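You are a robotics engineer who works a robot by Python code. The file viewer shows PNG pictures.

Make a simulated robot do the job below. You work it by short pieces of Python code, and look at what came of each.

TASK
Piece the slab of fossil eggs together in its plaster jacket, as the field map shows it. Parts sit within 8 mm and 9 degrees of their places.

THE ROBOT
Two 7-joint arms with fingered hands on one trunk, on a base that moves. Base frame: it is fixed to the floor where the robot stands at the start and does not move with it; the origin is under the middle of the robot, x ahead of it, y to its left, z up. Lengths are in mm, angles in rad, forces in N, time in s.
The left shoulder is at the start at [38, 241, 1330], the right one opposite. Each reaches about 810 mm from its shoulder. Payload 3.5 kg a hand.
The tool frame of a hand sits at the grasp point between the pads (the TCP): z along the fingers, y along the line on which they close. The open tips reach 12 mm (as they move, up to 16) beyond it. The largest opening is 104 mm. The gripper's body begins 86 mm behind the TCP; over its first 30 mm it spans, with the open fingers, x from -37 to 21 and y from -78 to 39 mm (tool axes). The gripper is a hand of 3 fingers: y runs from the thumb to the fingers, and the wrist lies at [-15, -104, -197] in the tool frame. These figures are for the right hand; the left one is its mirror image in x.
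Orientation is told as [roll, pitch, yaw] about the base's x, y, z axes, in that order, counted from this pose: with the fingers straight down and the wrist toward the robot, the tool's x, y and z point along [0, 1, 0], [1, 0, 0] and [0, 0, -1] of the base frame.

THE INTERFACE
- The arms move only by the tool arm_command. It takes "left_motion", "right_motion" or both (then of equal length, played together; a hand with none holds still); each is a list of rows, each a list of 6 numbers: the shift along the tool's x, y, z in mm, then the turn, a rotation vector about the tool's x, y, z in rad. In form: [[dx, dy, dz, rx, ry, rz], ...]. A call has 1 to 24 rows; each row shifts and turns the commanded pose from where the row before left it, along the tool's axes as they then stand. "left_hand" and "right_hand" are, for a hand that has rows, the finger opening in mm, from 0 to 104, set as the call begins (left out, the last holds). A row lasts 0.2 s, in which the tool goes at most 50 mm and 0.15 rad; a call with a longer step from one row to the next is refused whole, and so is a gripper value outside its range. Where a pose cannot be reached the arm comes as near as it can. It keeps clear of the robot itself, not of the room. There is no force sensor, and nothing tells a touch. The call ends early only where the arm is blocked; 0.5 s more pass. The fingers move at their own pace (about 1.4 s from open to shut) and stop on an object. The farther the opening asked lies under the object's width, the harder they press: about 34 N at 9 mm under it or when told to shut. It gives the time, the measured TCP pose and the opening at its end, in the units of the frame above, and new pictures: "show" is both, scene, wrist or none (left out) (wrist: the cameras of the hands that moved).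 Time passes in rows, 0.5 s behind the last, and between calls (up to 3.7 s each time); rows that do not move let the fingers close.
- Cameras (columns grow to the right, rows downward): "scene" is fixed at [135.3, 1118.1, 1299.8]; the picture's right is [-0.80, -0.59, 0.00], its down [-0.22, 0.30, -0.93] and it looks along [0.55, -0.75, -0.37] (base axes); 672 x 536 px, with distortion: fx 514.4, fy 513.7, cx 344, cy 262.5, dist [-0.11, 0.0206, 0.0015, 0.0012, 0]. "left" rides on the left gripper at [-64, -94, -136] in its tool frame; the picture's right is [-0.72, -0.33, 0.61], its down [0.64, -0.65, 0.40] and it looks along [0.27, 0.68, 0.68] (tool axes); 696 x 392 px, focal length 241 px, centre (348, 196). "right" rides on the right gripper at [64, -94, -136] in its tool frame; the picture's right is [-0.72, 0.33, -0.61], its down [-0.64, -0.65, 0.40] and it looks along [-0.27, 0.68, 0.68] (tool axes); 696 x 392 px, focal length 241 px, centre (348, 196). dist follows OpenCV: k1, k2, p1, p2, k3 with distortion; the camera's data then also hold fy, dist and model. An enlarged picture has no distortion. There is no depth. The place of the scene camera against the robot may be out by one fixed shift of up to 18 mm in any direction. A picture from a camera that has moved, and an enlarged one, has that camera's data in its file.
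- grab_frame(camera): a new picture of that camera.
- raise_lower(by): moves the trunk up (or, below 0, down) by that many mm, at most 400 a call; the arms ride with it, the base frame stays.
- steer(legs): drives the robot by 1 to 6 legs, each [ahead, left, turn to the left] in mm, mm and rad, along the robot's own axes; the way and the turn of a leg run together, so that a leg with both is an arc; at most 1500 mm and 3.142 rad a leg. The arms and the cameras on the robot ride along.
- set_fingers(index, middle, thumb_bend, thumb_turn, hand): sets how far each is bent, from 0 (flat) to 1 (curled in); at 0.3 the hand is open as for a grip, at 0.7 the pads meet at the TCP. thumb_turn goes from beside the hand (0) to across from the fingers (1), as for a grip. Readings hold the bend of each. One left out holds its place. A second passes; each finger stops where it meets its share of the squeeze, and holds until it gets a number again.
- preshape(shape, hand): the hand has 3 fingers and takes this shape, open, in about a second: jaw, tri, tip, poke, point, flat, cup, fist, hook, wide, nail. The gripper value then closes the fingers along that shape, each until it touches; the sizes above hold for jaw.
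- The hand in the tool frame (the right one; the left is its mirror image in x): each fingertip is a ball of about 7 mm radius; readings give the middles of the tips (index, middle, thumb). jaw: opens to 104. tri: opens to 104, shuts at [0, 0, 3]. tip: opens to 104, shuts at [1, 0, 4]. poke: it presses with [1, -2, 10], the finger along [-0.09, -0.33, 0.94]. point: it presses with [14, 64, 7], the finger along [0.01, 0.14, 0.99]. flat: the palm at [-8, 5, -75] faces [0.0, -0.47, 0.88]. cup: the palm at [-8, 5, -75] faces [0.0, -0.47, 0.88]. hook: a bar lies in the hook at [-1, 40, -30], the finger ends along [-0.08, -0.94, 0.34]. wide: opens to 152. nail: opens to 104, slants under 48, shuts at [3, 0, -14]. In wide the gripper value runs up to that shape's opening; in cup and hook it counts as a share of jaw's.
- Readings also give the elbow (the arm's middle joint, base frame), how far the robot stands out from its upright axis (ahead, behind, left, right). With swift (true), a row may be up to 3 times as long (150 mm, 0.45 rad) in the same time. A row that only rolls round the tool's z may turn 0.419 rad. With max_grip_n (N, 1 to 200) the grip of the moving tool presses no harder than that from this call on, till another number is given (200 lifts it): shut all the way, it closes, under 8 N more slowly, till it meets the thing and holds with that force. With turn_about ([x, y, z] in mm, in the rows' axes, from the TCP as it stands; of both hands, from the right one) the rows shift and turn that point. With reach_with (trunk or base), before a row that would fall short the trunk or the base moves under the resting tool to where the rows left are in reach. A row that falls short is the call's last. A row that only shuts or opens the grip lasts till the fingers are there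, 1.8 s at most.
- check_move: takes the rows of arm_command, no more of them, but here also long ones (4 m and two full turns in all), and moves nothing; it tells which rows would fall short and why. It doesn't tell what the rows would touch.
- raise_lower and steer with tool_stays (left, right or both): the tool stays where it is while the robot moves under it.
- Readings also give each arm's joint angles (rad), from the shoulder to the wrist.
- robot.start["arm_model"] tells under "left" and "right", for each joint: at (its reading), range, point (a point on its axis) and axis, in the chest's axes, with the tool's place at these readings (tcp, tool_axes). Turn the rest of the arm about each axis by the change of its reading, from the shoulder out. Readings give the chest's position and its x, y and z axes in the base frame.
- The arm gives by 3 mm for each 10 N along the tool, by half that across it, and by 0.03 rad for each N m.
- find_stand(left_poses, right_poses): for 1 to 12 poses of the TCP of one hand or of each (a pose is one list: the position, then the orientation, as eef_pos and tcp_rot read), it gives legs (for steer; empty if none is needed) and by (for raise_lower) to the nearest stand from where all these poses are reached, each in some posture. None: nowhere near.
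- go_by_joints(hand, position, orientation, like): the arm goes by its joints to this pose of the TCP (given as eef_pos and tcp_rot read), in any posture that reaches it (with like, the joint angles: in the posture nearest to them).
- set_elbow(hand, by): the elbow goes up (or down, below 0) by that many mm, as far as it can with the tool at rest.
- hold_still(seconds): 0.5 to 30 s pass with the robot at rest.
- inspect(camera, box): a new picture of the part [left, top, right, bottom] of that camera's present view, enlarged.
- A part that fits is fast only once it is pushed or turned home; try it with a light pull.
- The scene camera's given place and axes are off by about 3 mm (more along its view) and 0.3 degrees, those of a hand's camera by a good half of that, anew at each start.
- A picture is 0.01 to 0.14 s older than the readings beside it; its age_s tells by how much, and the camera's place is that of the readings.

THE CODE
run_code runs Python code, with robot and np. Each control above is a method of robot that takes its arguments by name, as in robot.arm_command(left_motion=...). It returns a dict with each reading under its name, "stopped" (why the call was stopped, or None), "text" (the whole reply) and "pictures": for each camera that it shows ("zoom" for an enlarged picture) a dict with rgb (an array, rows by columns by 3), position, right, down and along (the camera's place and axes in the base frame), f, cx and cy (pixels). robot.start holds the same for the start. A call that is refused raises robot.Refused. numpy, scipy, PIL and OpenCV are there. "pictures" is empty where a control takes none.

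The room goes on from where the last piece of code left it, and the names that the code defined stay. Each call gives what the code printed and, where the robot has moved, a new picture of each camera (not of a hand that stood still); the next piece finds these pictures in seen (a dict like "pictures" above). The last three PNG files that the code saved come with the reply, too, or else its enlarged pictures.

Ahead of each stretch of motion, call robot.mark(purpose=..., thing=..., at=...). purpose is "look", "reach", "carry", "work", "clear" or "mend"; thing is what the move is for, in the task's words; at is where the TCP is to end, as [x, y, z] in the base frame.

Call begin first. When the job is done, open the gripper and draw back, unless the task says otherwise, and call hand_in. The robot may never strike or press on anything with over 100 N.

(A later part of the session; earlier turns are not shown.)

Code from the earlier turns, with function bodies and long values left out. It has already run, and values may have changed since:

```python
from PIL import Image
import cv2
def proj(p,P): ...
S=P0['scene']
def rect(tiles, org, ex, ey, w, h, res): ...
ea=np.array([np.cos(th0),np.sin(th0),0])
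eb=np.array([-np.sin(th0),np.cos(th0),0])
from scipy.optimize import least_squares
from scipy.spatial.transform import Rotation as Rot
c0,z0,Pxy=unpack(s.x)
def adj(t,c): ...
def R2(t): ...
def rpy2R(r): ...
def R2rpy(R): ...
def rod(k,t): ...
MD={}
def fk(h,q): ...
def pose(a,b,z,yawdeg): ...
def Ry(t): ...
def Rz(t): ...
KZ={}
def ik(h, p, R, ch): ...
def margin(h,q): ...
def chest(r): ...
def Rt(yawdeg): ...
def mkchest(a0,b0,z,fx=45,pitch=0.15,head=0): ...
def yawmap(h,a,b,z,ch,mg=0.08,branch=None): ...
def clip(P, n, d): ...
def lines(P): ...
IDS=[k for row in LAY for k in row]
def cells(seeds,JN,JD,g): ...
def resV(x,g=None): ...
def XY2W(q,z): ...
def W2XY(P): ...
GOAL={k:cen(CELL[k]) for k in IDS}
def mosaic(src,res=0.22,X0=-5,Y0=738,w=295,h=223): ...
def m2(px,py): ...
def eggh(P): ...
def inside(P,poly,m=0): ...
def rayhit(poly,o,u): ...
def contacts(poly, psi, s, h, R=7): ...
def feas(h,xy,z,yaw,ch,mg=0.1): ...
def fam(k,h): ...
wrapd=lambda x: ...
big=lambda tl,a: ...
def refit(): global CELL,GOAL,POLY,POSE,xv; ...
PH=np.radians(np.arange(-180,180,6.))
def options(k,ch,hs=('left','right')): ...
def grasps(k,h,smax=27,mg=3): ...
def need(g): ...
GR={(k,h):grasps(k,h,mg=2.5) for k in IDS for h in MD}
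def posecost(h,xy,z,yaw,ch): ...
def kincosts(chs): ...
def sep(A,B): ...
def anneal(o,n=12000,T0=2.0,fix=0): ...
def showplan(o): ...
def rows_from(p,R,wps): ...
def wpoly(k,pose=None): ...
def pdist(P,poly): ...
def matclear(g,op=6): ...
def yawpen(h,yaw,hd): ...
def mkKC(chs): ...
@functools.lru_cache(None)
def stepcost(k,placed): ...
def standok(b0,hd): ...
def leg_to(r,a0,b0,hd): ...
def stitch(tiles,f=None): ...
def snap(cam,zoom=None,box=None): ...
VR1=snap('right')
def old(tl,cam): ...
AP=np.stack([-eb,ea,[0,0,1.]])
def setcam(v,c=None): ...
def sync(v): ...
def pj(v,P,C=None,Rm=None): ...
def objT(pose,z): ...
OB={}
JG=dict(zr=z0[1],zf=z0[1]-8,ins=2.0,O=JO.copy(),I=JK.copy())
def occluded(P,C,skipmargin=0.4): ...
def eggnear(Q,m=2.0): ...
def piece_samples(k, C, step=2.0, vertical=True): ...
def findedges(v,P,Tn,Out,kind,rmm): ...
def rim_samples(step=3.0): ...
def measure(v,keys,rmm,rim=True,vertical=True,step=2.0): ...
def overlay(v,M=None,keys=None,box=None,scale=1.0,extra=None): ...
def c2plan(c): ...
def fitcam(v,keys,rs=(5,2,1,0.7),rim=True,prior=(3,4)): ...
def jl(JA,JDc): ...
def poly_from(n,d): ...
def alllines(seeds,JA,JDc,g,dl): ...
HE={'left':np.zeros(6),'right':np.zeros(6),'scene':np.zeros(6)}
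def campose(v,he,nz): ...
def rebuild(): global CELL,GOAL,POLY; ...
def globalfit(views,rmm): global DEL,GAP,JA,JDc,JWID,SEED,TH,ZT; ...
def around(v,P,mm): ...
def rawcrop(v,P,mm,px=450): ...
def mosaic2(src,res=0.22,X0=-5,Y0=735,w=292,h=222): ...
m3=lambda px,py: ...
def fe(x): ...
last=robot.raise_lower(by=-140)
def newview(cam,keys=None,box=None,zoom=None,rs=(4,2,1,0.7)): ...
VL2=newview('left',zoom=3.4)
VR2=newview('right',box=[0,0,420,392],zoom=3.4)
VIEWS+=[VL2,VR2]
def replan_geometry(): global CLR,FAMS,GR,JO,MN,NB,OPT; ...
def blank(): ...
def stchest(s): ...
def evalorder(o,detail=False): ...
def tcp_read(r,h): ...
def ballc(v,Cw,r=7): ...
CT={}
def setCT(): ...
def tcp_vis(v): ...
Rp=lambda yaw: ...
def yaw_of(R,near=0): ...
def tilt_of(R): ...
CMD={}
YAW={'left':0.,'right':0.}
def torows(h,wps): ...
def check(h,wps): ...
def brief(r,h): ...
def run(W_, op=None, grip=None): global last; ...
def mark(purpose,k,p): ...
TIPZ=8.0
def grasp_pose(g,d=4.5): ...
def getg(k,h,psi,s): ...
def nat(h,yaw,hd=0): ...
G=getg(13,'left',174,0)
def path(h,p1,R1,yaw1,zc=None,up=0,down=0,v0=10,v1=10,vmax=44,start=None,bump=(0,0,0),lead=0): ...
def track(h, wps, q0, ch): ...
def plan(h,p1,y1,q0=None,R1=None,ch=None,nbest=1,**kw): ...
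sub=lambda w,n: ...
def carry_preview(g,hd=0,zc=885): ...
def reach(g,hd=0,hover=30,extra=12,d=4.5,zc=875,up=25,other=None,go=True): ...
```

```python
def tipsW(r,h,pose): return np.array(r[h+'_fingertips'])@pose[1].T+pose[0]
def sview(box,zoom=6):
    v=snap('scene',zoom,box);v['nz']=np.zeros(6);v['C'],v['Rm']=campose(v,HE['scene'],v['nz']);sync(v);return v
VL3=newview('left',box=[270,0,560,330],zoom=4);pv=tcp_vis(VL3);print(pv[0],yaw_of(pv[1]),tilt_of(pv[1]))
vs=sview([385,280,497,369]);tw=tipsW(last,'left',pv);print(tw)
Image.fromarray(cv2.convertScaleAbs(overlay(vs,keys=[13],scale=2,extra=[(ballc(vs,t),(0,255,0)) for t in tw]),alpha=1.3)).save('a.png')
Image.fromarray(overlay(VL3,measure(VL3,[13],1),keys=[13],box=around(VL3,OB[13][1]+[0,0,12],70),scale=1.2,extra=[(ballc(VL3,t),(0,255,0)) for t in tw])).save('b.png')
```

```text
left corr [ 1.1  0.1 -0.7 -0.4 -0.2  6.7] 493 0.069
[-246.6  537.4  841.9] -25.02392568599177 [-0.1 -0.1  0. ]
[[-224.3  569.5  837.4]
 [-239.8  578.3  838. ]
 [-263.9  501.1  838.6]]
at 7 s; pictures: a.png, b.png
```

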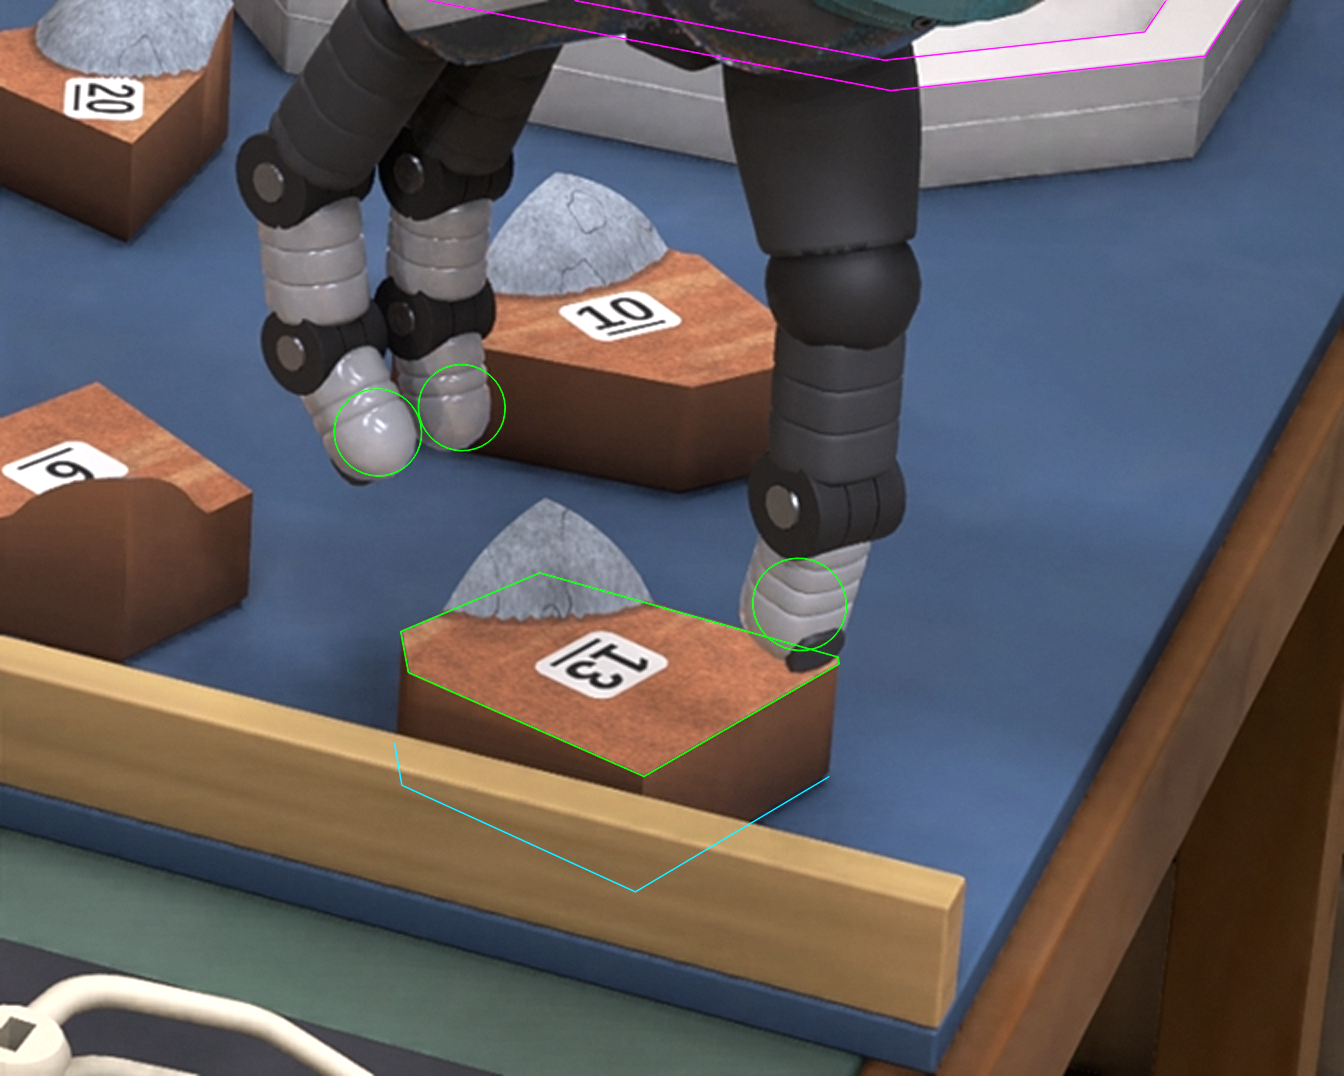

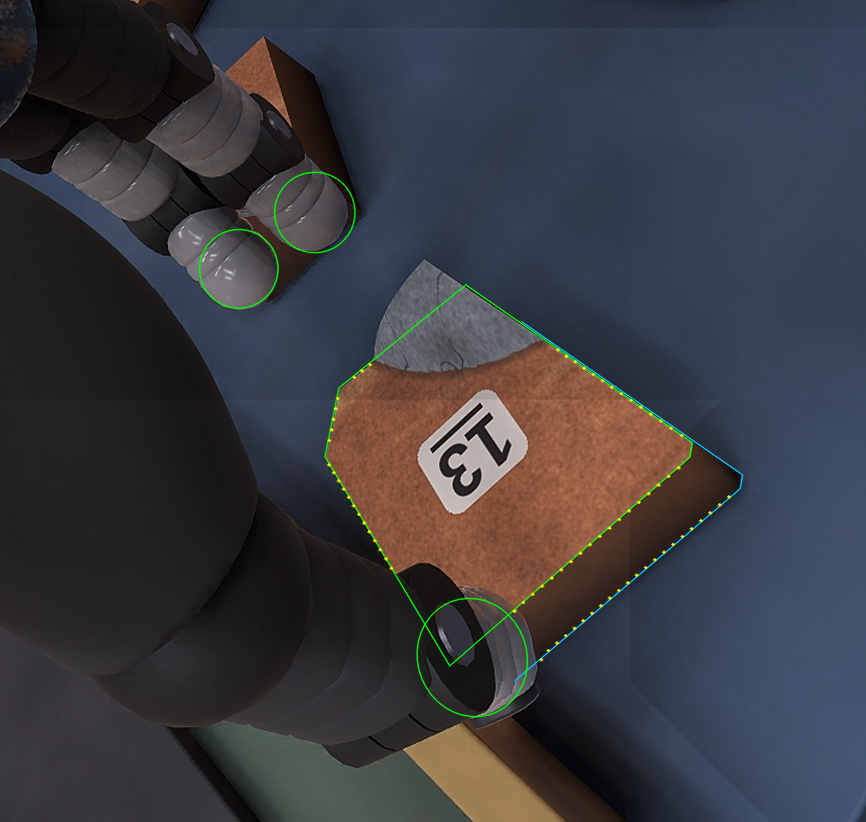

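```python
TIPZ=4.0
def servo_target(h,pd,Rd,true):
    return CMD[h][0]+(pd-true[0]),Rd@true[1].T@CMD[h][1]
def line(h,p1,R1,v0=10,v1=5,vmax=25,start=None): return path(h,p1,R1,(start[2] if start else YAW[h]),v0=v0,v1=v1,vmax=vmax,start=start)
def hold(h,n=1): return [(*CMD[h],YAW[h])]*n
def grip(g,true,d=4.5,force=15):
    h=g['h'];p,y=grasp_pose(g,d);p1,R1=servo_target(h,p,Rp(y),true)
    mark('reach',g['k'],p);run({h:line(h,p1,R1)});run({h:hold(h)},op={h:0},grip=force)
grip(G,pv)
```

```text
t 8.6 left read [-244.7  536.7  807.3] yaw -25.4 tilt [0.4 0.1] cmd [-243.2  537.4  808.7] -25.4 open 66.2 tips [[-6.6, 38.5, 4.6], [11.1, 39.9, 4.0], [0.3, -40.3, 3.2]] q [-0.36, 0.38, 0.68, 2.17, 1.04, -1.41, -0.7] elbow [-205.1  197.9  938.3] chest z 1191.1 stopped None
t 10.0 left read [-244.8  536.8  807.5] yaw -25.5 tilt [0.3 0.1] cmd [-243.2  537.4  808.7] -25.4 open 46.1 tips [[-6.1, 29.1, 3.7], [11.1, 29.2, 3.9], [0.0, -32.7, 3.5]] q [-0.36, 0.38, 0.68, 2.17, 1.04, -1.41, -0.7] elbow [-205.1  197.9  938.3] chest z 1191.1 stopped None
at 10 s; pictures: scene, left
```

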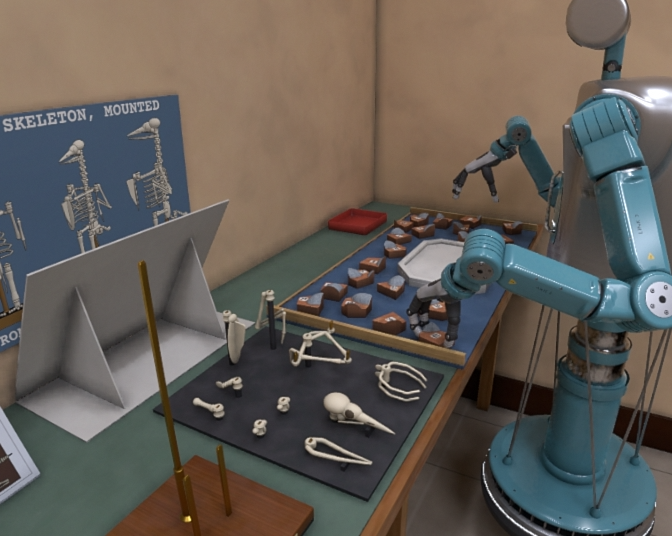

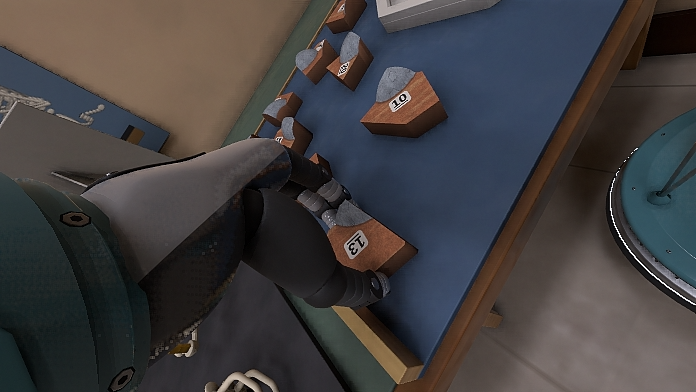

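```python
def fitobj(k,views,rs=(3,1.5,0.8,0.6),sig=(5,5,0.3,0.7,0.7,5),quiet=False):
    R0_,t0_=OB[k];x=np.zeros(6);sig=np.array(sig,float)
    def pose(x): return Rot.from_rotvec(np.radians(x[3:])).as_matrix()@R0_,t0_+x[:3]
    for r in rs:
        Ms=[(v,m) for v in views for m in measure(v,[k],r,False,True,1.5)]
        if not Ms: print('no edges for',k);return None
        def f(x,raw=False):
            R,t=pose(x);e=np.concatenate([((pj(v,m['L']@R.T+t)[0]-m['q'])*m['n']).sum(1)*m['dep']/v['f']*np.where(m['kind']==1,0.6,1)*(0.5 if v['cam']=='scene' else 1) for v,m in Ms])
            if raw: return e
            fs=max(0.15,r/4);return np.r_[np.sign(e)*fs*np.sqrt(np.log1p((e/fs)**2))/0.35,x/sig]
        s=least_squares(f,x,method='lm');x=s.x;OB[k]=pose(x)
    e=f(x,True);sd=np.sqrt(np.diag(np.linalg.inv(s.jac.T@s.jac)))
    if not quiet: print(f'  fit {k}: d',np.round(x,2).tolist(),'sd',np.round(sd,2).tolist(),'n',[(len(m['L']),m['nall']) for v,m in Ms],f'med {np.median(np.abs(e)):.2f}')
    return x,sd,len(e),np.median(np.abs(e))
def sbox(P,w=112,hh=89):
    u,v=proj(adj(S,c0['S']),AP.T@np.array(P))[0];return [int(u-w/2),int(v-hh/2),int(u-w/2)+w,int(v-hh/2)+hh]
def objinfo(k):
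    R,t=OB[k];return f"{k}: pos {np.round(t,2).tolist()} rot {np.degrees(np.arctan2(R[1,0],R[0,0])):.2f} tilt {np.round(np.degrees([R[0,2],R[1,2]]),2).tolist()}"
def pics(k,v,vs=None,tw=(),keys=None,fn='a.png',mm=55,px=620):
    P=OB[k][1]-[0,0,8];items=[]
    for w in (v,vs):
        if w is None: continue
        b=around(w,P,mm);im=overlay(w,measure(w,[k],0.8,False),keys=keys or [k],box=b,scale=px/(b[2]-b[0]),extra=[(ballc(w,t),(255,80,80)) for t in tw]);c=np.zeros((px,px,3),np.uint8);im=im[:px,:px];c[:im.shape[0],:im.shape[1]]=im;items.append(cv2.convertScaleAbs(c,alpha=1.25))
    Image.fromarray(np.hstack(items)).save(fn)
HB={'left':[290,0,696,392],'right':[0,0,406,392]}
v=newview('left',keys=[j for j in IDS if j!=13],box=[290,0,560,330],zoom=4);pv=tcp_vis(v);print(pv[0],yaw_of(pv[1]),tilt_of(pv[1]))
vs=sview(sbox(OB[13][1]));fitobj(13,[v,vs]);print(objinfo(13));tw=tipsW(last,'left',pv);print(tw[:,2]-OB[13][1][2])
pics(13,v,vs,tw)
```

```text
left corr [-0.1 -0.4  0.2 -1.  -0.4  1.4] 301 0.075
[-244.6  537.6  808.1] -25.434819321209716 [ 0.3  0.1 -0. ]
  fit 13: d [-0.65, -0.45, 0.26, -0.17, 0.14, -0.68] sd [0.13, 0.13, 0.13, 0.27, 0.34, 0.37] n [(55, 131), (68, 159)] med 0.04
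13: pos [-246.11, 535.84, 809.1] rot 159.68 tilt [0.14, 0.17]
[-4.9 -5.  -4.4]
at 10 s; pictures: a.png
```

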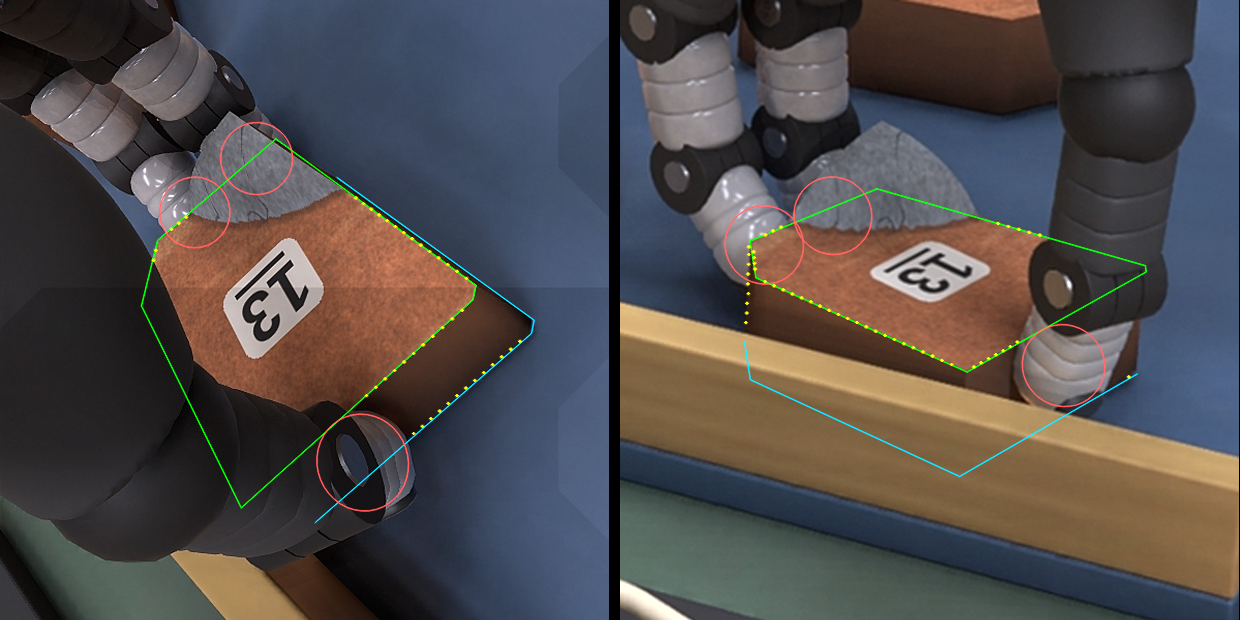

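```python
ZP=JG['zf']+22.0
BIAS={k:(0.6*(GOAL[k]-GOAL[18])/max(1e-6,np.linalg.norm(GOAL[k]-GOAL[18]))) for k in IDS}
PLACED=[];INH={};LOG=[]
def sethold(k,h,pv): R,t=OB[k];INH[h]=(k,pv[1].T@R,pv[1].T@(t-pv[0]))
def predict_held(h,pv): k,R,t=INH[h];OB[k]=(pv[1]@R,pv[0]+pv[1]@t)
def tcp_for(h,Rk,tk):
    k,R,t=INH[h];Rw=Rk@R.T;return tk-Rw@t,Rw
def goalpose(k,off=(0,0),dz=0,rot=0): return Rz(np.array(np.radians(rot))),np.r_[GOAL[k]+BIAS[k]+np.array(off),ZP+dz]
def carry(g,pv,off=(0,0),dz=43,hd=0,zc=885,go=True):
    h=g['h'];k=g['k'];p,R=tcp_for(h,*goalpose(k,off,dz));y=nat(h,yaw_of(R),hd)
    p=p+(CMD[h][0]-pv[0])*0.5
    w,q=plan(h,p,y,R1=R,zc=zc,up=28,down=8,v0=8,v1=10);c=check(h,w);print(c)
    if 'every row' not in c or not go: return
    mark('carry',k,p-[0,0,dz]);run({h:w})
sethold(13,'left',pv);carry(G,pv,off=(0,-2),dz=25)
```

```text
plan left: cost 7.4 margin 0.17 bump 60,-50 lead 0 rows 25 q end [1.45, 0.07, -1.62, 0.91, 1.85, -1.82, -2.36] elbow [ -70.9  599.4 1107.9] maxX -71
every row is in reach
t 15.9 left read [ 92.  695.8 845.9] yaw -185.1 tilt [-0.2 -0.1] cmd [ 92.3 694.8 847.3] -185.1 open 45.8 tips [[-5.3, 27.6, 4.4], [11.1, 29.2, 3.9], [0.0, -32.7, 3.5]] q [1.44, 0.07, -1.6, 0.9, 1.83, -1.84, -2.36] elbow [ -71.6  597.9 1103.9] chest z 1191.4 stopped None
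at 16 s; pictures: scene, left
```

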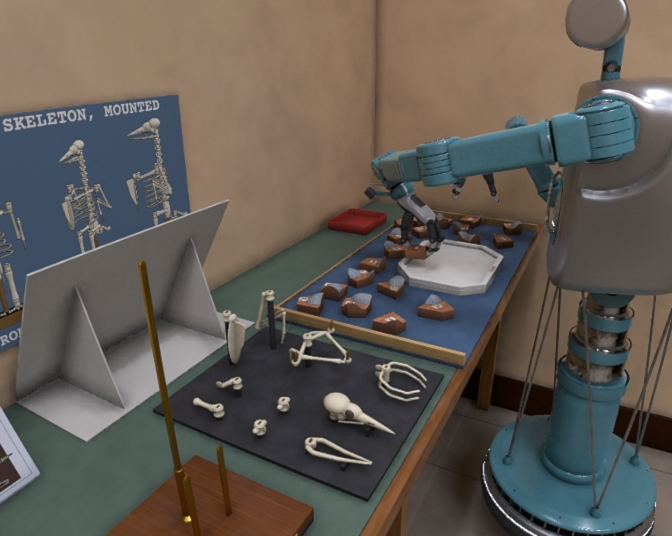

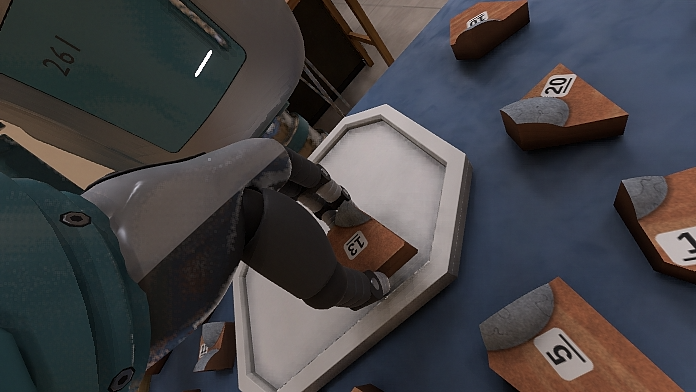

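```python
def look(h,k=None,held=False,box=None,zoom=3.6,scene=True,sig=None,show=True,keys=None):
    if held: predict_held(h,tcp_read(last,h))
    ks=[j for j in IDS if j!=k]
    v=newview(h,keys=ks,box=box or ([215,0,696,392] if h=='left' else [0,0,481,392]),zoom=zoom);pv=tcp_vis(v);vs=None
    LOG.append((h,CMD[h],pv,tcp_read(last,h),v['C'].copy(),v['Rm'].copy()))
    print(f'  tcp {np.round(pv[0],2).tolist()} yaw {yaw_of(pv[1],YAW[h]):.2f} tilt {tilt_of(pv[1])[:2]} vis-read {pv[0]-tcp_read(last,h)[0]} vis-cmd {pv[0]-CMD[h][0]}')
    if k is not None:
        if held: predict_held(h,pv)
        if scene: vs=sview(sbox(OB[k][1]-[0,0,5]))
        fitobj(k,[v]+([vs] if scene else []),sig=sig or ((1,1,0.7,1,1,1) if held else (5,5,0.3,0.7,0.7,5)));print('  ',objinfo(k))
        tw=tipsW(last,h,pv);R,t=OB[k];print('   tips under top',((tw-t)@R)[:,2],' to goal',np.round(t-np.r_[GOAL[k]+BIAS[k],ZP],2).tolist())
        if show: pics(k,v,vs,tw,keys=keys)
        else: blank()
    else: blank()
    return v,pv
v,pv=look('left',13,held=True);sethold(13,'left',pv)
```

```text
left corr [-2.9  2.  -1.  -0.2  0.7 -0.4] 544 0.083
  tcp [90.48, 697.6, 845.93] yaw -185.20 tilt [-0.2  0. ] vis-read [-1.5  1.8  0. ] vis-cmd [-1.8  2.8 -1.4]
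  fit 13: d [-0.22, 0.03, 0.09, -0.1, -0.24, 0.38] sd [0.13, 0.12, 0.14, 0.33, 0.34, 0.37] n [(57, 131), (95, 146)] med 0.09
   13: pos [91.03, 699.77, 847.02] rot 0.29 tilt [-0.16, 0.38]
   tips under top [-5.5 -5.1 -4.5]  to goal [-1.32, 0.7, 24.03]
at 16 s; pictures: a.png
```

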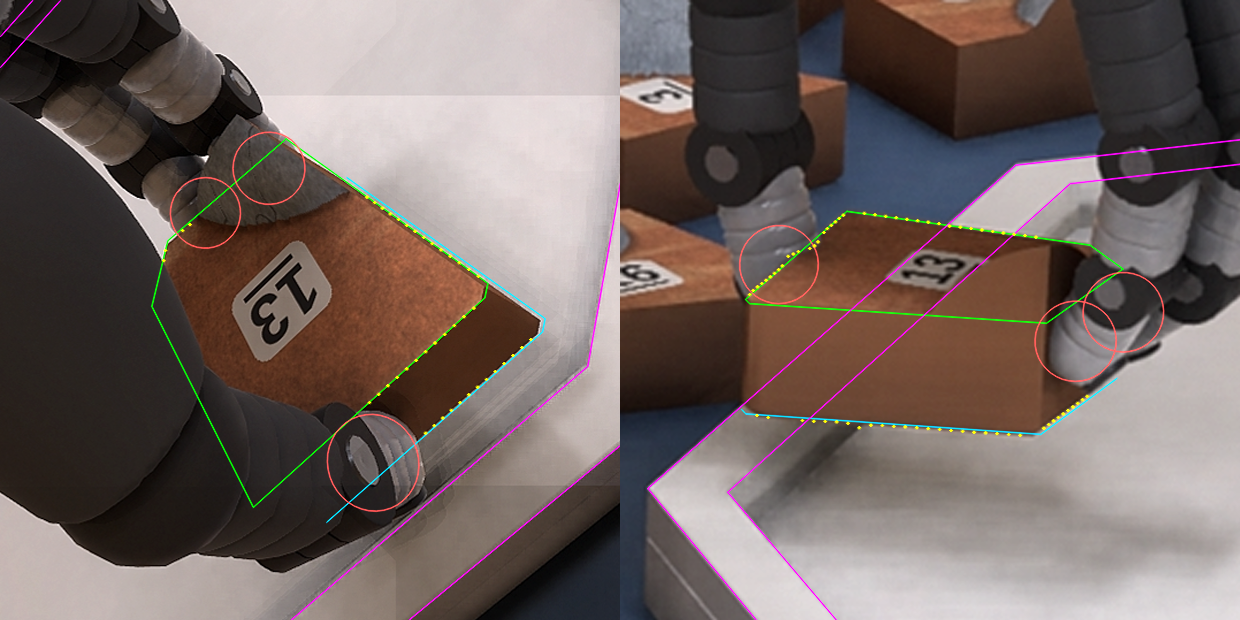

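```python
def lower(g,pv,dz,off=(0,0),dzo=3,fin=(0,0),rot=0):
    h=g['h'];k=g['k'];w=[];st_=None
    t=OB[k][1];cur=t[2]-ZP;lat=np.linalg.norm(t[:2]-(GOAL[k]+BIAS[k]+np.array(off)))
    steps=[]
    if cur-dz>20 and lat>0.8: steps.append((off,cur-4,10,8))
    if np.linalg.norm(np.array(off)-fin)>0.1: steps.append((off,dz+dzo,10,5))
    steps.append((fin,dz,8,2.5))
    for o,z,v0,v1 in steps:
        p,R=servo_target(h,*tcp_for(h,*goalpose(k,o,z,rot)),pv);w+=line(h,p,R,v0=v0,v1=v1,vmax=14,start=st_);st_=w[-1]
    mark('carry',k,p);run({h:w})
lower(G,pv,0.8,off=(0,-1.5))
v,pv=look('left',13,held=True)
```

```text
t 17.0 left read [ 92.5 693.5 823.8] yaw -185.4 tilt [0.6 0.1] cmd [ 93.6 694.1 824.1] -185.4 open 45.8 tips [[-5.3, 27.6, 4.4], [11.1, 29.2, 3.9], [0.0, -32.7, 3.5]] q [1.4, 0.05, -1.61, 0.87, 1.79, -1.8, -2.39] elbow [ -66.8  596.3 1093.8] chest z 1191.5 stopped None
left corr [-1.7  2.4 -0.1  3.2 -2.5  0.3] 401 0.079
  tcp [91.52, 696.05, 823.59] yaw -185.19 tilt [0.6 0.1] vis-read [-1.   2.5 -0.2] vis-cmd [-2.1  1.9 -0.5]
  fit 13: d [-0.03, 0.11, 0.15, -0.15, 0.29, 0.04] sd [0.12, 0.12, 0.12, 0.35, 0.27, 0.37] n [(51, 131), (103, 149)] med 0.05
   13: pos [92.05, 698.32, 824.86] rot 0.34 tilt [-0.06, -0.27]
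   tips under top [-5.8 -5.3 -4.6]  to goal [-0.3, -0.75, 1.87]
at 17 s; pictures: scene, left, a.png
```

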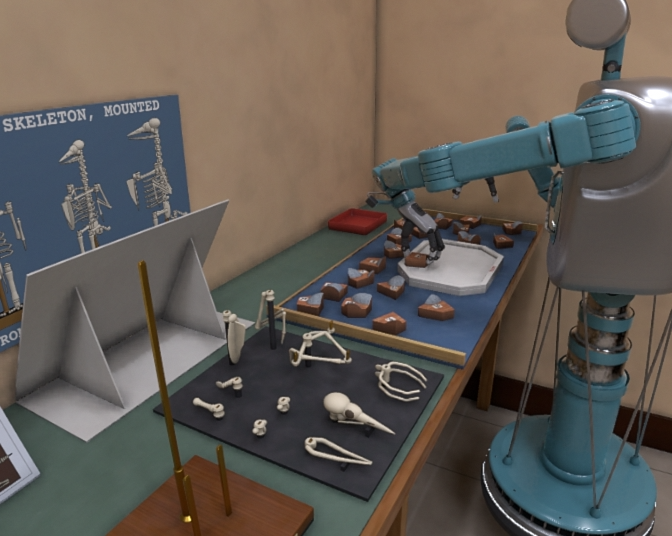

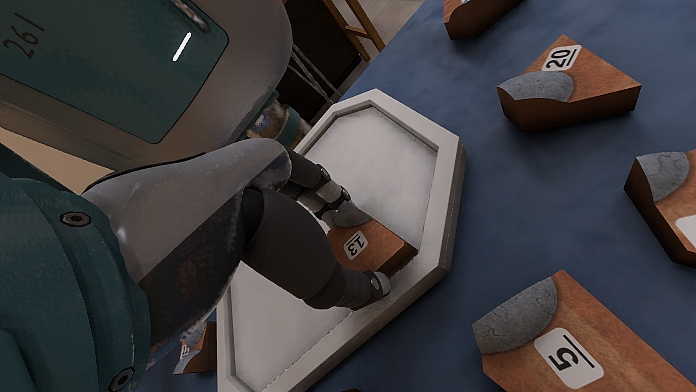

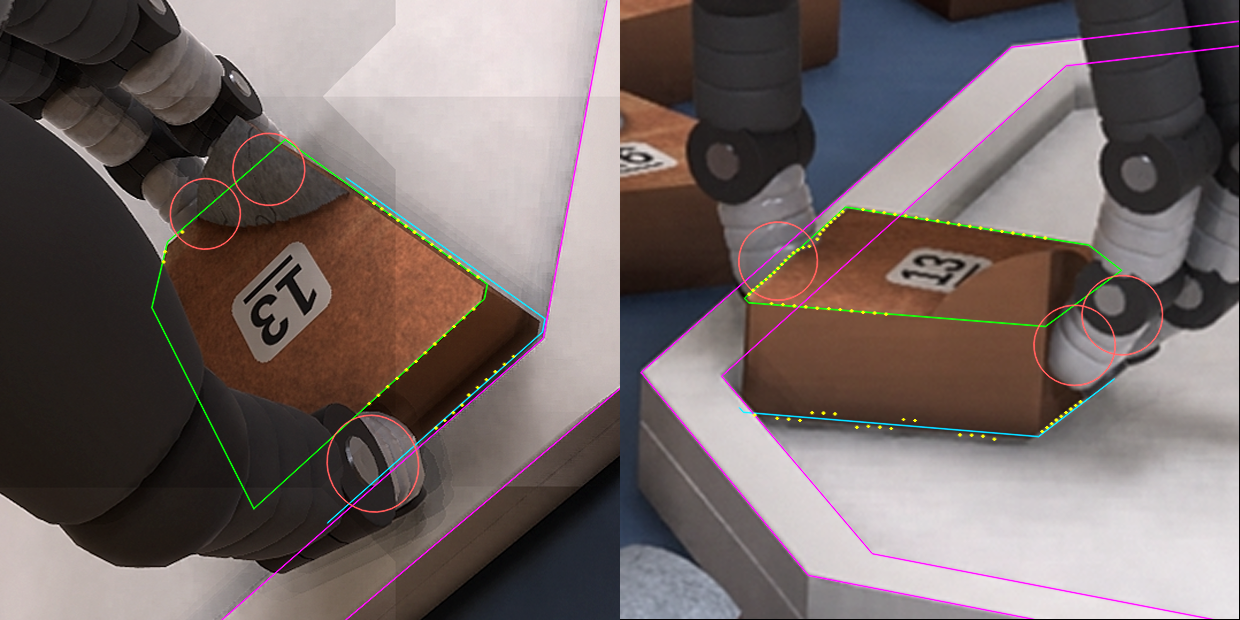

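```python
def release(g,extra=7):
    h=g['h'];mark('clear',g['k'],CMD[h][0]);run({h:hold(h)},op={h:g['w']+extra})
release(G)
v,pv=look('left',13,sig=(2,2,3,1,1,2))
```

```text
t 18.2 left read [ 92.7 693.5 823.8] yaw -185.3 tilt [0.6 0.1] cmd [ 93.6 694.1 824.1] -185.4 open 59.6 tips [[-6.0, 34.6, 3.2], [11.8, 36.9, 4.0], [0.1, -38.1, 3.2]] q [1.4, 0.05, -1.61, 0.87, 1.79, -1.8, -2.39] elbow [ -66.8  596.3 1093.8] chest z 1191.5 stopped None
left corr [-1.5  2.6 -0.3  2.9 -2.4 -0.1] 405 0.084
  tcp [91.74, 696.14, 823.61] yaw -185.19 tilt [0.6 0.1] vis-read [-0.9  2.7 -0.2] vis-cmd [-1.8  2.  -0.4]
  fit 13: d [0.1, 0.62, -1.75, -0.52, -0.11, 0.06] sd [0.12, 0.1, 0.11, 0.29, 0.28, 0.36] n [(48, 131), (129, 148)] med 0.06
   13: pos [92.14, 698.94, 823.1] rot 0.39 tilt [-0.17, 0.25]
   tips under top [-3.2 -4.  -2.2]  to goal [-0.21, -0.13, 0.12]
at 18 s; pictures: scene, left, a.png
```

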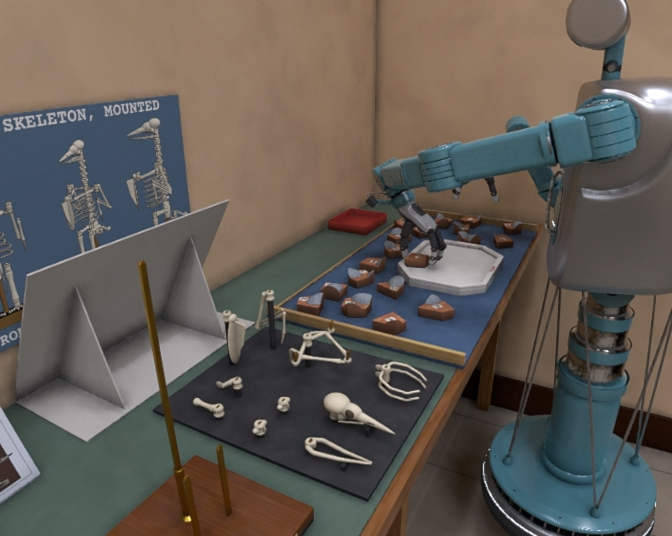

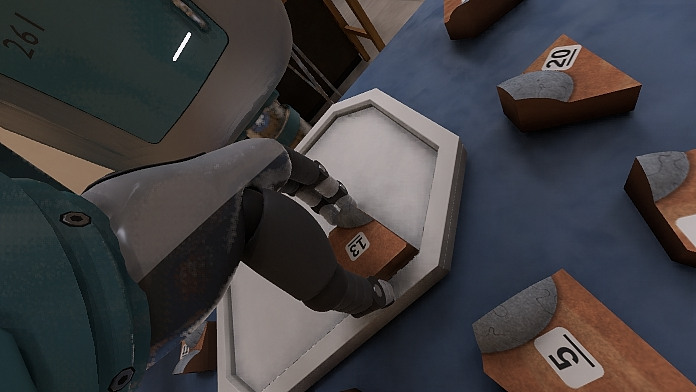

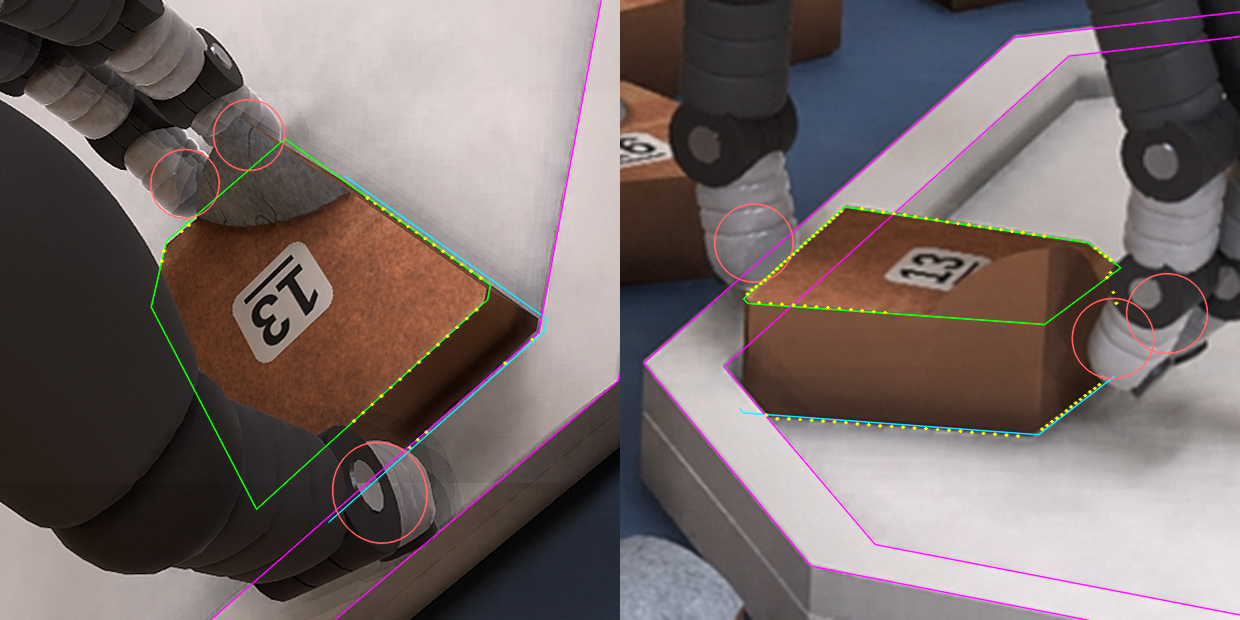

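```python
def settle(k):
    R,t=OB[k];OB[k]=objT([t[0],t[1],np.arctan2(R[1,0],R[0,0])],ZP)
    if k not in PLACED: PLACED.append(k)
settle(13)
G12=getg(12,'left',-86,-3);print({a:G12[a] for a in('psi','s','skew','mg','w','H','M')})
def reach(g,hd=0,hover=30,extra=12,d=4.5,zc=875,up=25,go=True,purpose='reach',what=None):
    h=g['h'];p,y=grasp_pose(g,d);y=nat(h,y,hd);p=p+[0,0,hover]
    w,q=plan(h,p,y,zc=zc,up=up,down=10,v1=14);c=check(h,w);print(c)
    if 'every row' not in c or not go: return
    mark(purpose,what or g['k'],p if purpose=='clear' else p-[0,0,hover])
    if CMD[h][0][2]<850:
        run({h:w[:3]}) if False else None
    run({h:w},op={h:max(g['w']+extra,last[h+'_grip_width']) if CMD[h][0][2]<850 and abs(g['w']+extra-last[h+'_grip_width'])<3 else g['w']+extra})
reach(G12,purpose='clear',what=13)
G=getg(17,'right',40,-2);print({a:G[a] for a in('psi','s','skew','mg','w','H','M')});carry_preview(G)
```

```text
{'psi': np.float64(-85.57740207682247), 's': np.float64(-3.0), 'skew': np.float64(-7.973165679251111), 'mg': np.float64(7.684144284973755), 'w': np.float64(53.57152747793853), 'H': {3: np.float64(20.78407922781812), 18: np.float64(11.134922065478573)}, 'M': {}}
 plan left: cost 7.2 margin 0.19 bump 0,-60 lead 0 rows 30 q end [0.63, 0.57, -0.26, 1.52, 0.29, -1.34, 0.6] elbow [-235.   454.3  974.5] maxX -68
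every row is in reach
t 25.0 left read [-227.2  827.2  837.5] yaw 23.6 tilt [ 0.2 -0.2] cmd [-225.8  826.5  838.3] 23.6 open 64.3 tips [[-6.1, 40.3, 4.4], [11.5, 40.0, 3.6], [0.0, -39.6, 3.1]] q [1.27, 0.98, -1.44, 1.52, 0.72, -1.0, 1.21] elbow [-313.   480.9 1109.2] chest z 1191.8 stopped None
{'psi': np.float64(39.93119212207651), 's': np.float64(-2.0), 'skew': np.float64(0.7212524651717005), 'mg': np.float64(8.325000622838417), 'w': np.float64(46.611839797487406), 'H': {16: np.float64(21.921599846246462)}, 'M': {}}
 plan right: cost 7.3 margin 0.02 bump 60,0 lead -0.7 rows 28 q end [1.41, 0.57, -1.7, 1.24, 1.74, -1.78, -2.63] elbow [ 542.   566.2 1106. ] maxX 589
 plan right: cost 7.5 margin 0.17 bump 0,60 lead 0 rows 24 q end [0.73, -0.02, -1.03, 1.63, 0.25, -1.34, 0.43] elbow [372.7 489.5 946.9] maxX 554
pick [427.  680.9 808.3] 190.5 place [ 54.4 684.6 822.5] 39.9 10 every row is in reach
at 25 s; pictures: scene, left
```

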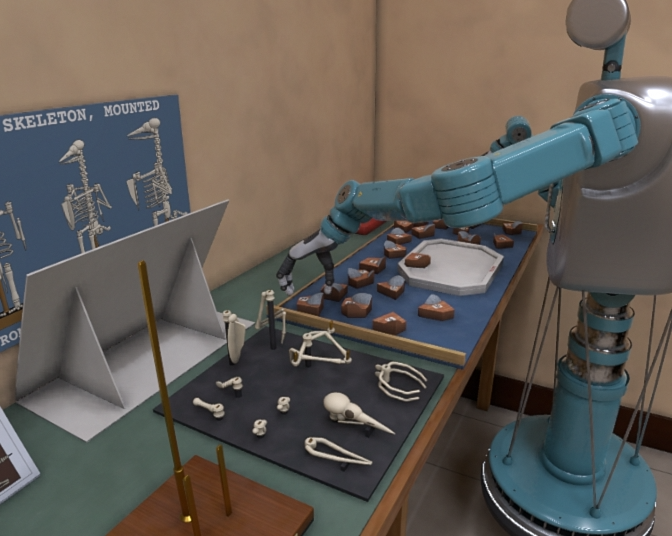

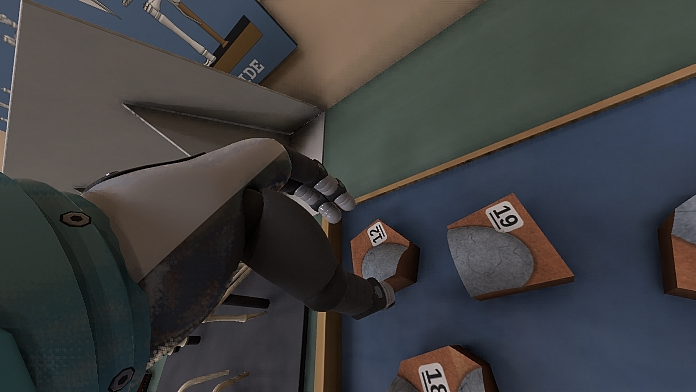

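```python
def greedy(h,wps,q0,ch,wb=0.0,wts=np.ones(7)):
    global PH
    old=PH;PH=np.radians(np.arange(-180,180,0.5));q=np.array(q0);Q=[];Es=[]
    try:
        for p,R,y in wps:
            c,E=ik(h,AP.T@p,AP.T@R,ch);mg=margin(h,c);ok=mg>0
            if not ok.any(): break
            c,E=c[ok],E[ok];m=np.minimum(c-MD[h]['lo'],MD[h]['hi']-c)
            i=((((c-q)*wts)**2).sum(1)+wb*(np.clip(0.35-m,0,1)**2).sum(1)).argmin();q=c[i];Q.append(q);Es.append(AP@E[i])
    finally: PH=old
    return np.array(Q),np.array(Es)
s0=(np.array([93.6,694.1,824.1]),Rp(-185.4),-185.4);ch=chest(last);sh=AP@(ch[0]+ch[1]@KZ['left']['S']);p1=CMD['left'][0];u=((s0[0]+p1)/2-sh)*[1,1,0];u/=np.linalg.norm(u)
wp=path('left',p1,Rp(23.6),23.6,zc=875,up=25,down=10,v1=14,start=s0,bump=np.array([-u[1],u[0],0])*-60)
for wb in (0,0.3,2):
    Q,E=greedy('left',wp,[1.4,0.05,-1.61,0.87,1.79,-1.8,-2.39],ch,wb);print(wb,np.round(Q[-1],2).tolist(),E[-1])
p,y=grasp_pose(G);y=nat('right',y);opts=plan('right',p+[0,0,30],y,zc=875,up=25,down=10,v1=14,nbest=4)
for o in opts:
    for wb in (0,0.3,2):
        Q,E=greedy('right',o[5],last['right_joint angles'],ch,wb);print(o[2:5],wb,len(Q),np.round(Q[-1],2).tolist(),E[-1],E[:,0].max().round())
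vv=dict(VR1);Image.fromarray(rect([VR1],XY2W([500,1100],783),-eb,-ea,300,600,0.8)).save('a.png')
```

```text
0 [1.24, 0.98, -1.4, 1.52, 0.71, -1.02, 1.2] [-313.5  480.2 1106.4]
0.3 [1.32, 0.99, -1.52, 1.52, 0.73, -0.99, 1.24] [-314.2  484.3 1118.2]
2 [1.54, 0.98, -1.84, 1.52, 0.79, -0.9, 1.36] [-312.3  496.1 1148.6]
 plan right: cost 7.0 margin 0.02 bump 60,0 lead -0.7 rows 27 q end [1.47, 0.6, -1.7, 1.31, 1.78, -1.82, -2.59] elbow [ 550.4  566.4 1122.8] maxX 589
(60, 0, -0.7) 0 27 [1.3, 0.6, -1.41, 1.31, 1.6, -1.97, -2.57] [ 549.9  554.8 1087.2] 562.0
(60, 0, -0.7) 0.3 27 [1.33, 0.6, -1.46, 1.31, 1.63, -1.94, -2.58] [ 550.7  556.9 1093.5] 562.0
(60, 0, -0.7) 2 27 [1.56, 0.59, -1.85, 1.31, 1.87, -1.74, -2.61] [ 547.3  572.  1140.3] 581.0
(90, 0, -0.7) 0 27 [1.3, 0.6, -1.41, 1.31, 1.6, -1.97, -2.57] [ 549.9  554.8 1087.2] 556.0
(90, 0, -0.7) 0.3 27 [1.33, 0.6, -1.46, 1.31, 1.63, -1.94, -2.58] [ 550.7  556.9 1093.5] 556.0
(90, 0, -0.7) 2 27 [1.56, 0.59, -1.86, 1.31, 1.88, -1.74, -2.61] [ 547.   572.4 1141.6] 568.0
(60, 50, -0.7) 0 27 [1.3, 0.6, -1.41, 1.31, 1.6, -1.97, -2.57] [ 549.9  554.8 1087.2] 555.0
(60, 50, -0.7) 0.3 27 [1.32, 0.6, -1.45, 1.31, 1.62, -1.95, -2.58] [ 550.6  556.4 1092.3] 555.0
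(60, 50, -0.7) 2 27 [1.55, 0.59, -1.84, 1.31, 1.86, -1.75, -2.61] [ 547.6  571.6 1139.1] 566.0
(30, 0, -0.7) 0 27 [1.3, 0.6, -1.41, 1.31, 1.6, -1.97, -2.57] [ 549.9  554.8 1087.2] 569.0
(30, 0, -0.7) 0.3 27 [1.32, 0.6, -1.45, 1.31, 1.62, -1.95, -2.58] [ 550.6  556.4 1092.3] 569.0
(30, 0, -0.7) 2 27 [1.55, 0.59, -1.84, 1.31, 1.86, -1.75, -2.61] [ 547.6  571.6 1139.1] 593.0
at 25 s; pictures: a.png
```

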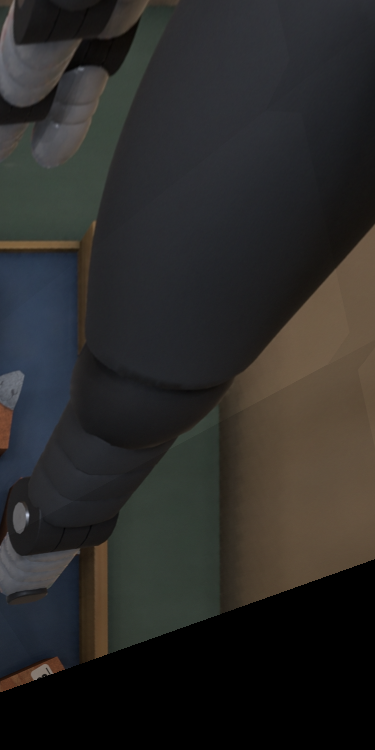

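```python
def envcheck(h,wps,q0=None,ch=None):
    Q,E=greedy(h,wps,last[h+'_joint angles'] if q0 is None else q0,ch or chest(last),0.1)
    Wr=np.array([p+R@KZ[h]['wt'] for p,R,y in wps]);Cm=np.array([p+R@CT[h][0] for p,R,y in wps]);Bd=np.vstack([Wr,Cm])
    ok=len(Q)==len(wps) and E[:,0].max()<625 and Bd[:,0].max()<630 and not((Bd[:,0]<-285)&(Bd[:,1]>730)).any() and not((E[:,1]>400)&(E[:,2]<900)).any()
    print(f'  env {"ok" if ok else "RISK"} n {len(Q)}/{len(wps)} elbow X {E[:,0].min():.0f}..{E[:,0].max():.0f} zmin {E[:,2].min():.0f} wrist/cam X {Bd[:,0].min():.0f}..{Bd[:,0].max():.0f} Ymax {Bd[:,1].max():.0f} minmargin {margin(h,Q).min():.2f} qend {np.round(Q[-1],2).tolist()}')
    return ok,Q[-1]
def safe(h,w,force=False):
    c=check(h,w);ok,q=envcheck(h,w)
    if 'every row' not in c: print(c)
    return 'every row' in c and (ok or force)
def reach(g,hd=0,hover=30,extra=12,d=4.5,zc=875,up=25,go=True,purpose='reach',what=None,force=False):
    h=g['h'];p,y=grasp_pose(g,d);y=nat(h,y,hd);p=p+[0,0,hover]
    w,q=plan(h,p,y,zc=zc,up=up,down=10,v1=14)
    if not safe(h,w,force) or not go: return False
    mark(purpose,what or g['k'],p if purpose=='clear' else p-[0,0,hover])
    o=g['w']+extra;cur=last[h+'_grip_width']
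    if CMD[h][0][2]<850 and PLACED and inside(CMD[h][0][:2],JG['O'])[0] and not(cur+3<=o<=cur+8):
        n=next(i for i,x in enumerate(w) if x[0][2]>CMD[h][0][2]+22)+1
        if abs(o-cur)<3: run({h:w})
        else: run({h:w[:n]});run({h:w[n:]},op={h:o})
    else: run({h:w},op={h:o})
    return True
def carry(g,pv,off=(0,0),dz=43,hd=0,zc=885,go=True,force=False):
    h=g['h'];k=g['k'];p,R=tcp_for(h,*goalpose(k,off,dz));y=nat(h,yaw_of(R),hd)
    p=p+(CMD[h][0]-pv[0])*0.7
    w,q=plan(h,p,y,R1=R,zc=zc,up=28,down=8,v0=8,v1=10)
    if not safe(h,w,force) or not go: return False
    mark('carry',k,p-[0,0,dz]);run({h:w});return True
if reach(G): v,pv=look('right',17,scene=False,sig=(1,1,0.2,0.2,0.2,1))
```

```text
plan right: cost 7.0 margin 0.02 bump 60,0 lead -0.7 rows 27 q end [1.47, 0.6, -1.7, 1.31, 1.78, -1.82, -2.59] elbow [ 550.4  566.4 1122.8] maxX 589
  env ok n 27/27 elbow X 493..562 zmin 907 wrist/cam X 330..532 Ymax 797 minmargin 0.00 qend [1.31, 0.6, -1.42, 1.31, 1.6, -1.97, -2.57]
t 31.2 right read [426.2 681.  837. ] yaw 190.4 tilt [ 0.  -0.2] cmd [427.  680.9 838.3] 190.5 open 57.2 tips [[5.4, 36.7, 3.8], [-11.1, 35.7, 3.5], [0.0, -37.0, 2.8]] q [1.45, 0.6, -1.67, 1.29, 1.76, -1.84, -2.6] elbow [ 551.7  562.5 1118.1] chest z 1192.1 stopped None
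right corr [-1.7  3.3 -1.  -1.5 -2.1  1.2] 207 0.042
  tcp [425.18, 684.69, 836.46] yaw 190.38 tilt [-0.1 -0.2] vis-read [-1.   3.7 -0.5] vis-cmd [-1.9  3.8 -1.9]
  fit 17: d [-0.11, -0.08, -0.07, -0.01, 0.06, 0.04] sd [0.09, 0.14, 0.17, 0.19, 0.18, 0.23] n [(110, 145)] med 0.04
   17: pos [429.58, 677.5, 808.77] rot 150.57 tilt [0.06, 0.01]
   tips under top [23.9 24.3 24.8]  to goal [379.49, -9.08, -14.21]
at 31 s; pictures: scene, right, a.png
```

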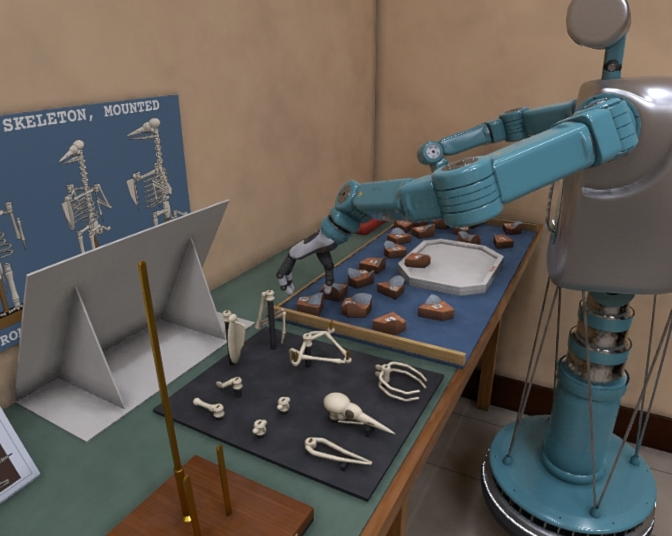

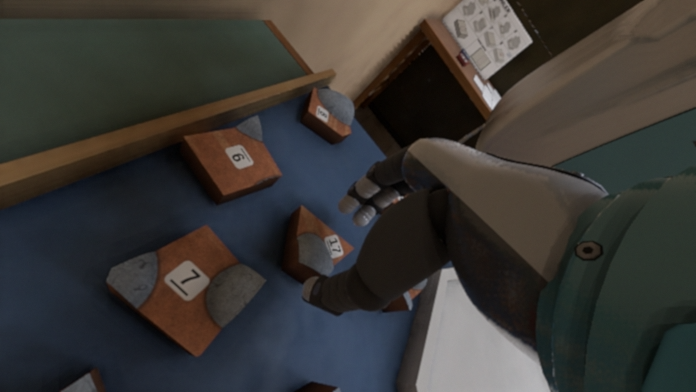

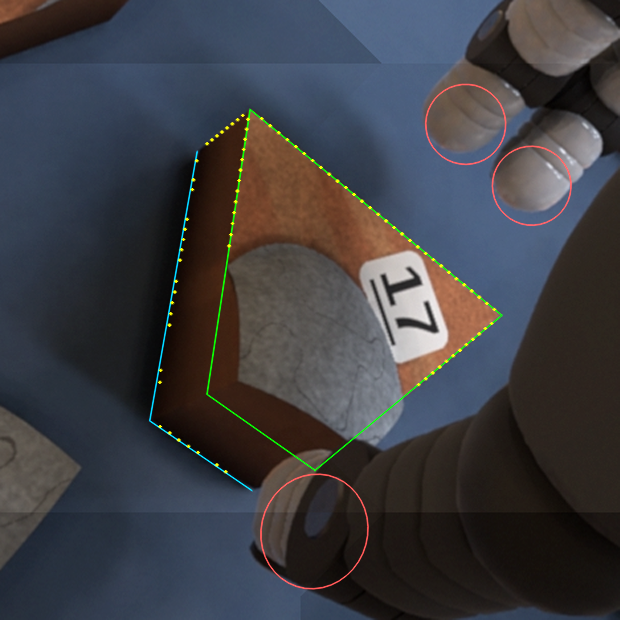

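```python
r=robot.inspect(camera='right',box=[395,0,590,112]);
Image.fromarray(r['pictures']['zoom']['rgb']).resize((1392,784),Image.BICUBIC).rotate(-50,expand=True).save('a.png')
```

```text
at 31 s; pictures: a.png
```

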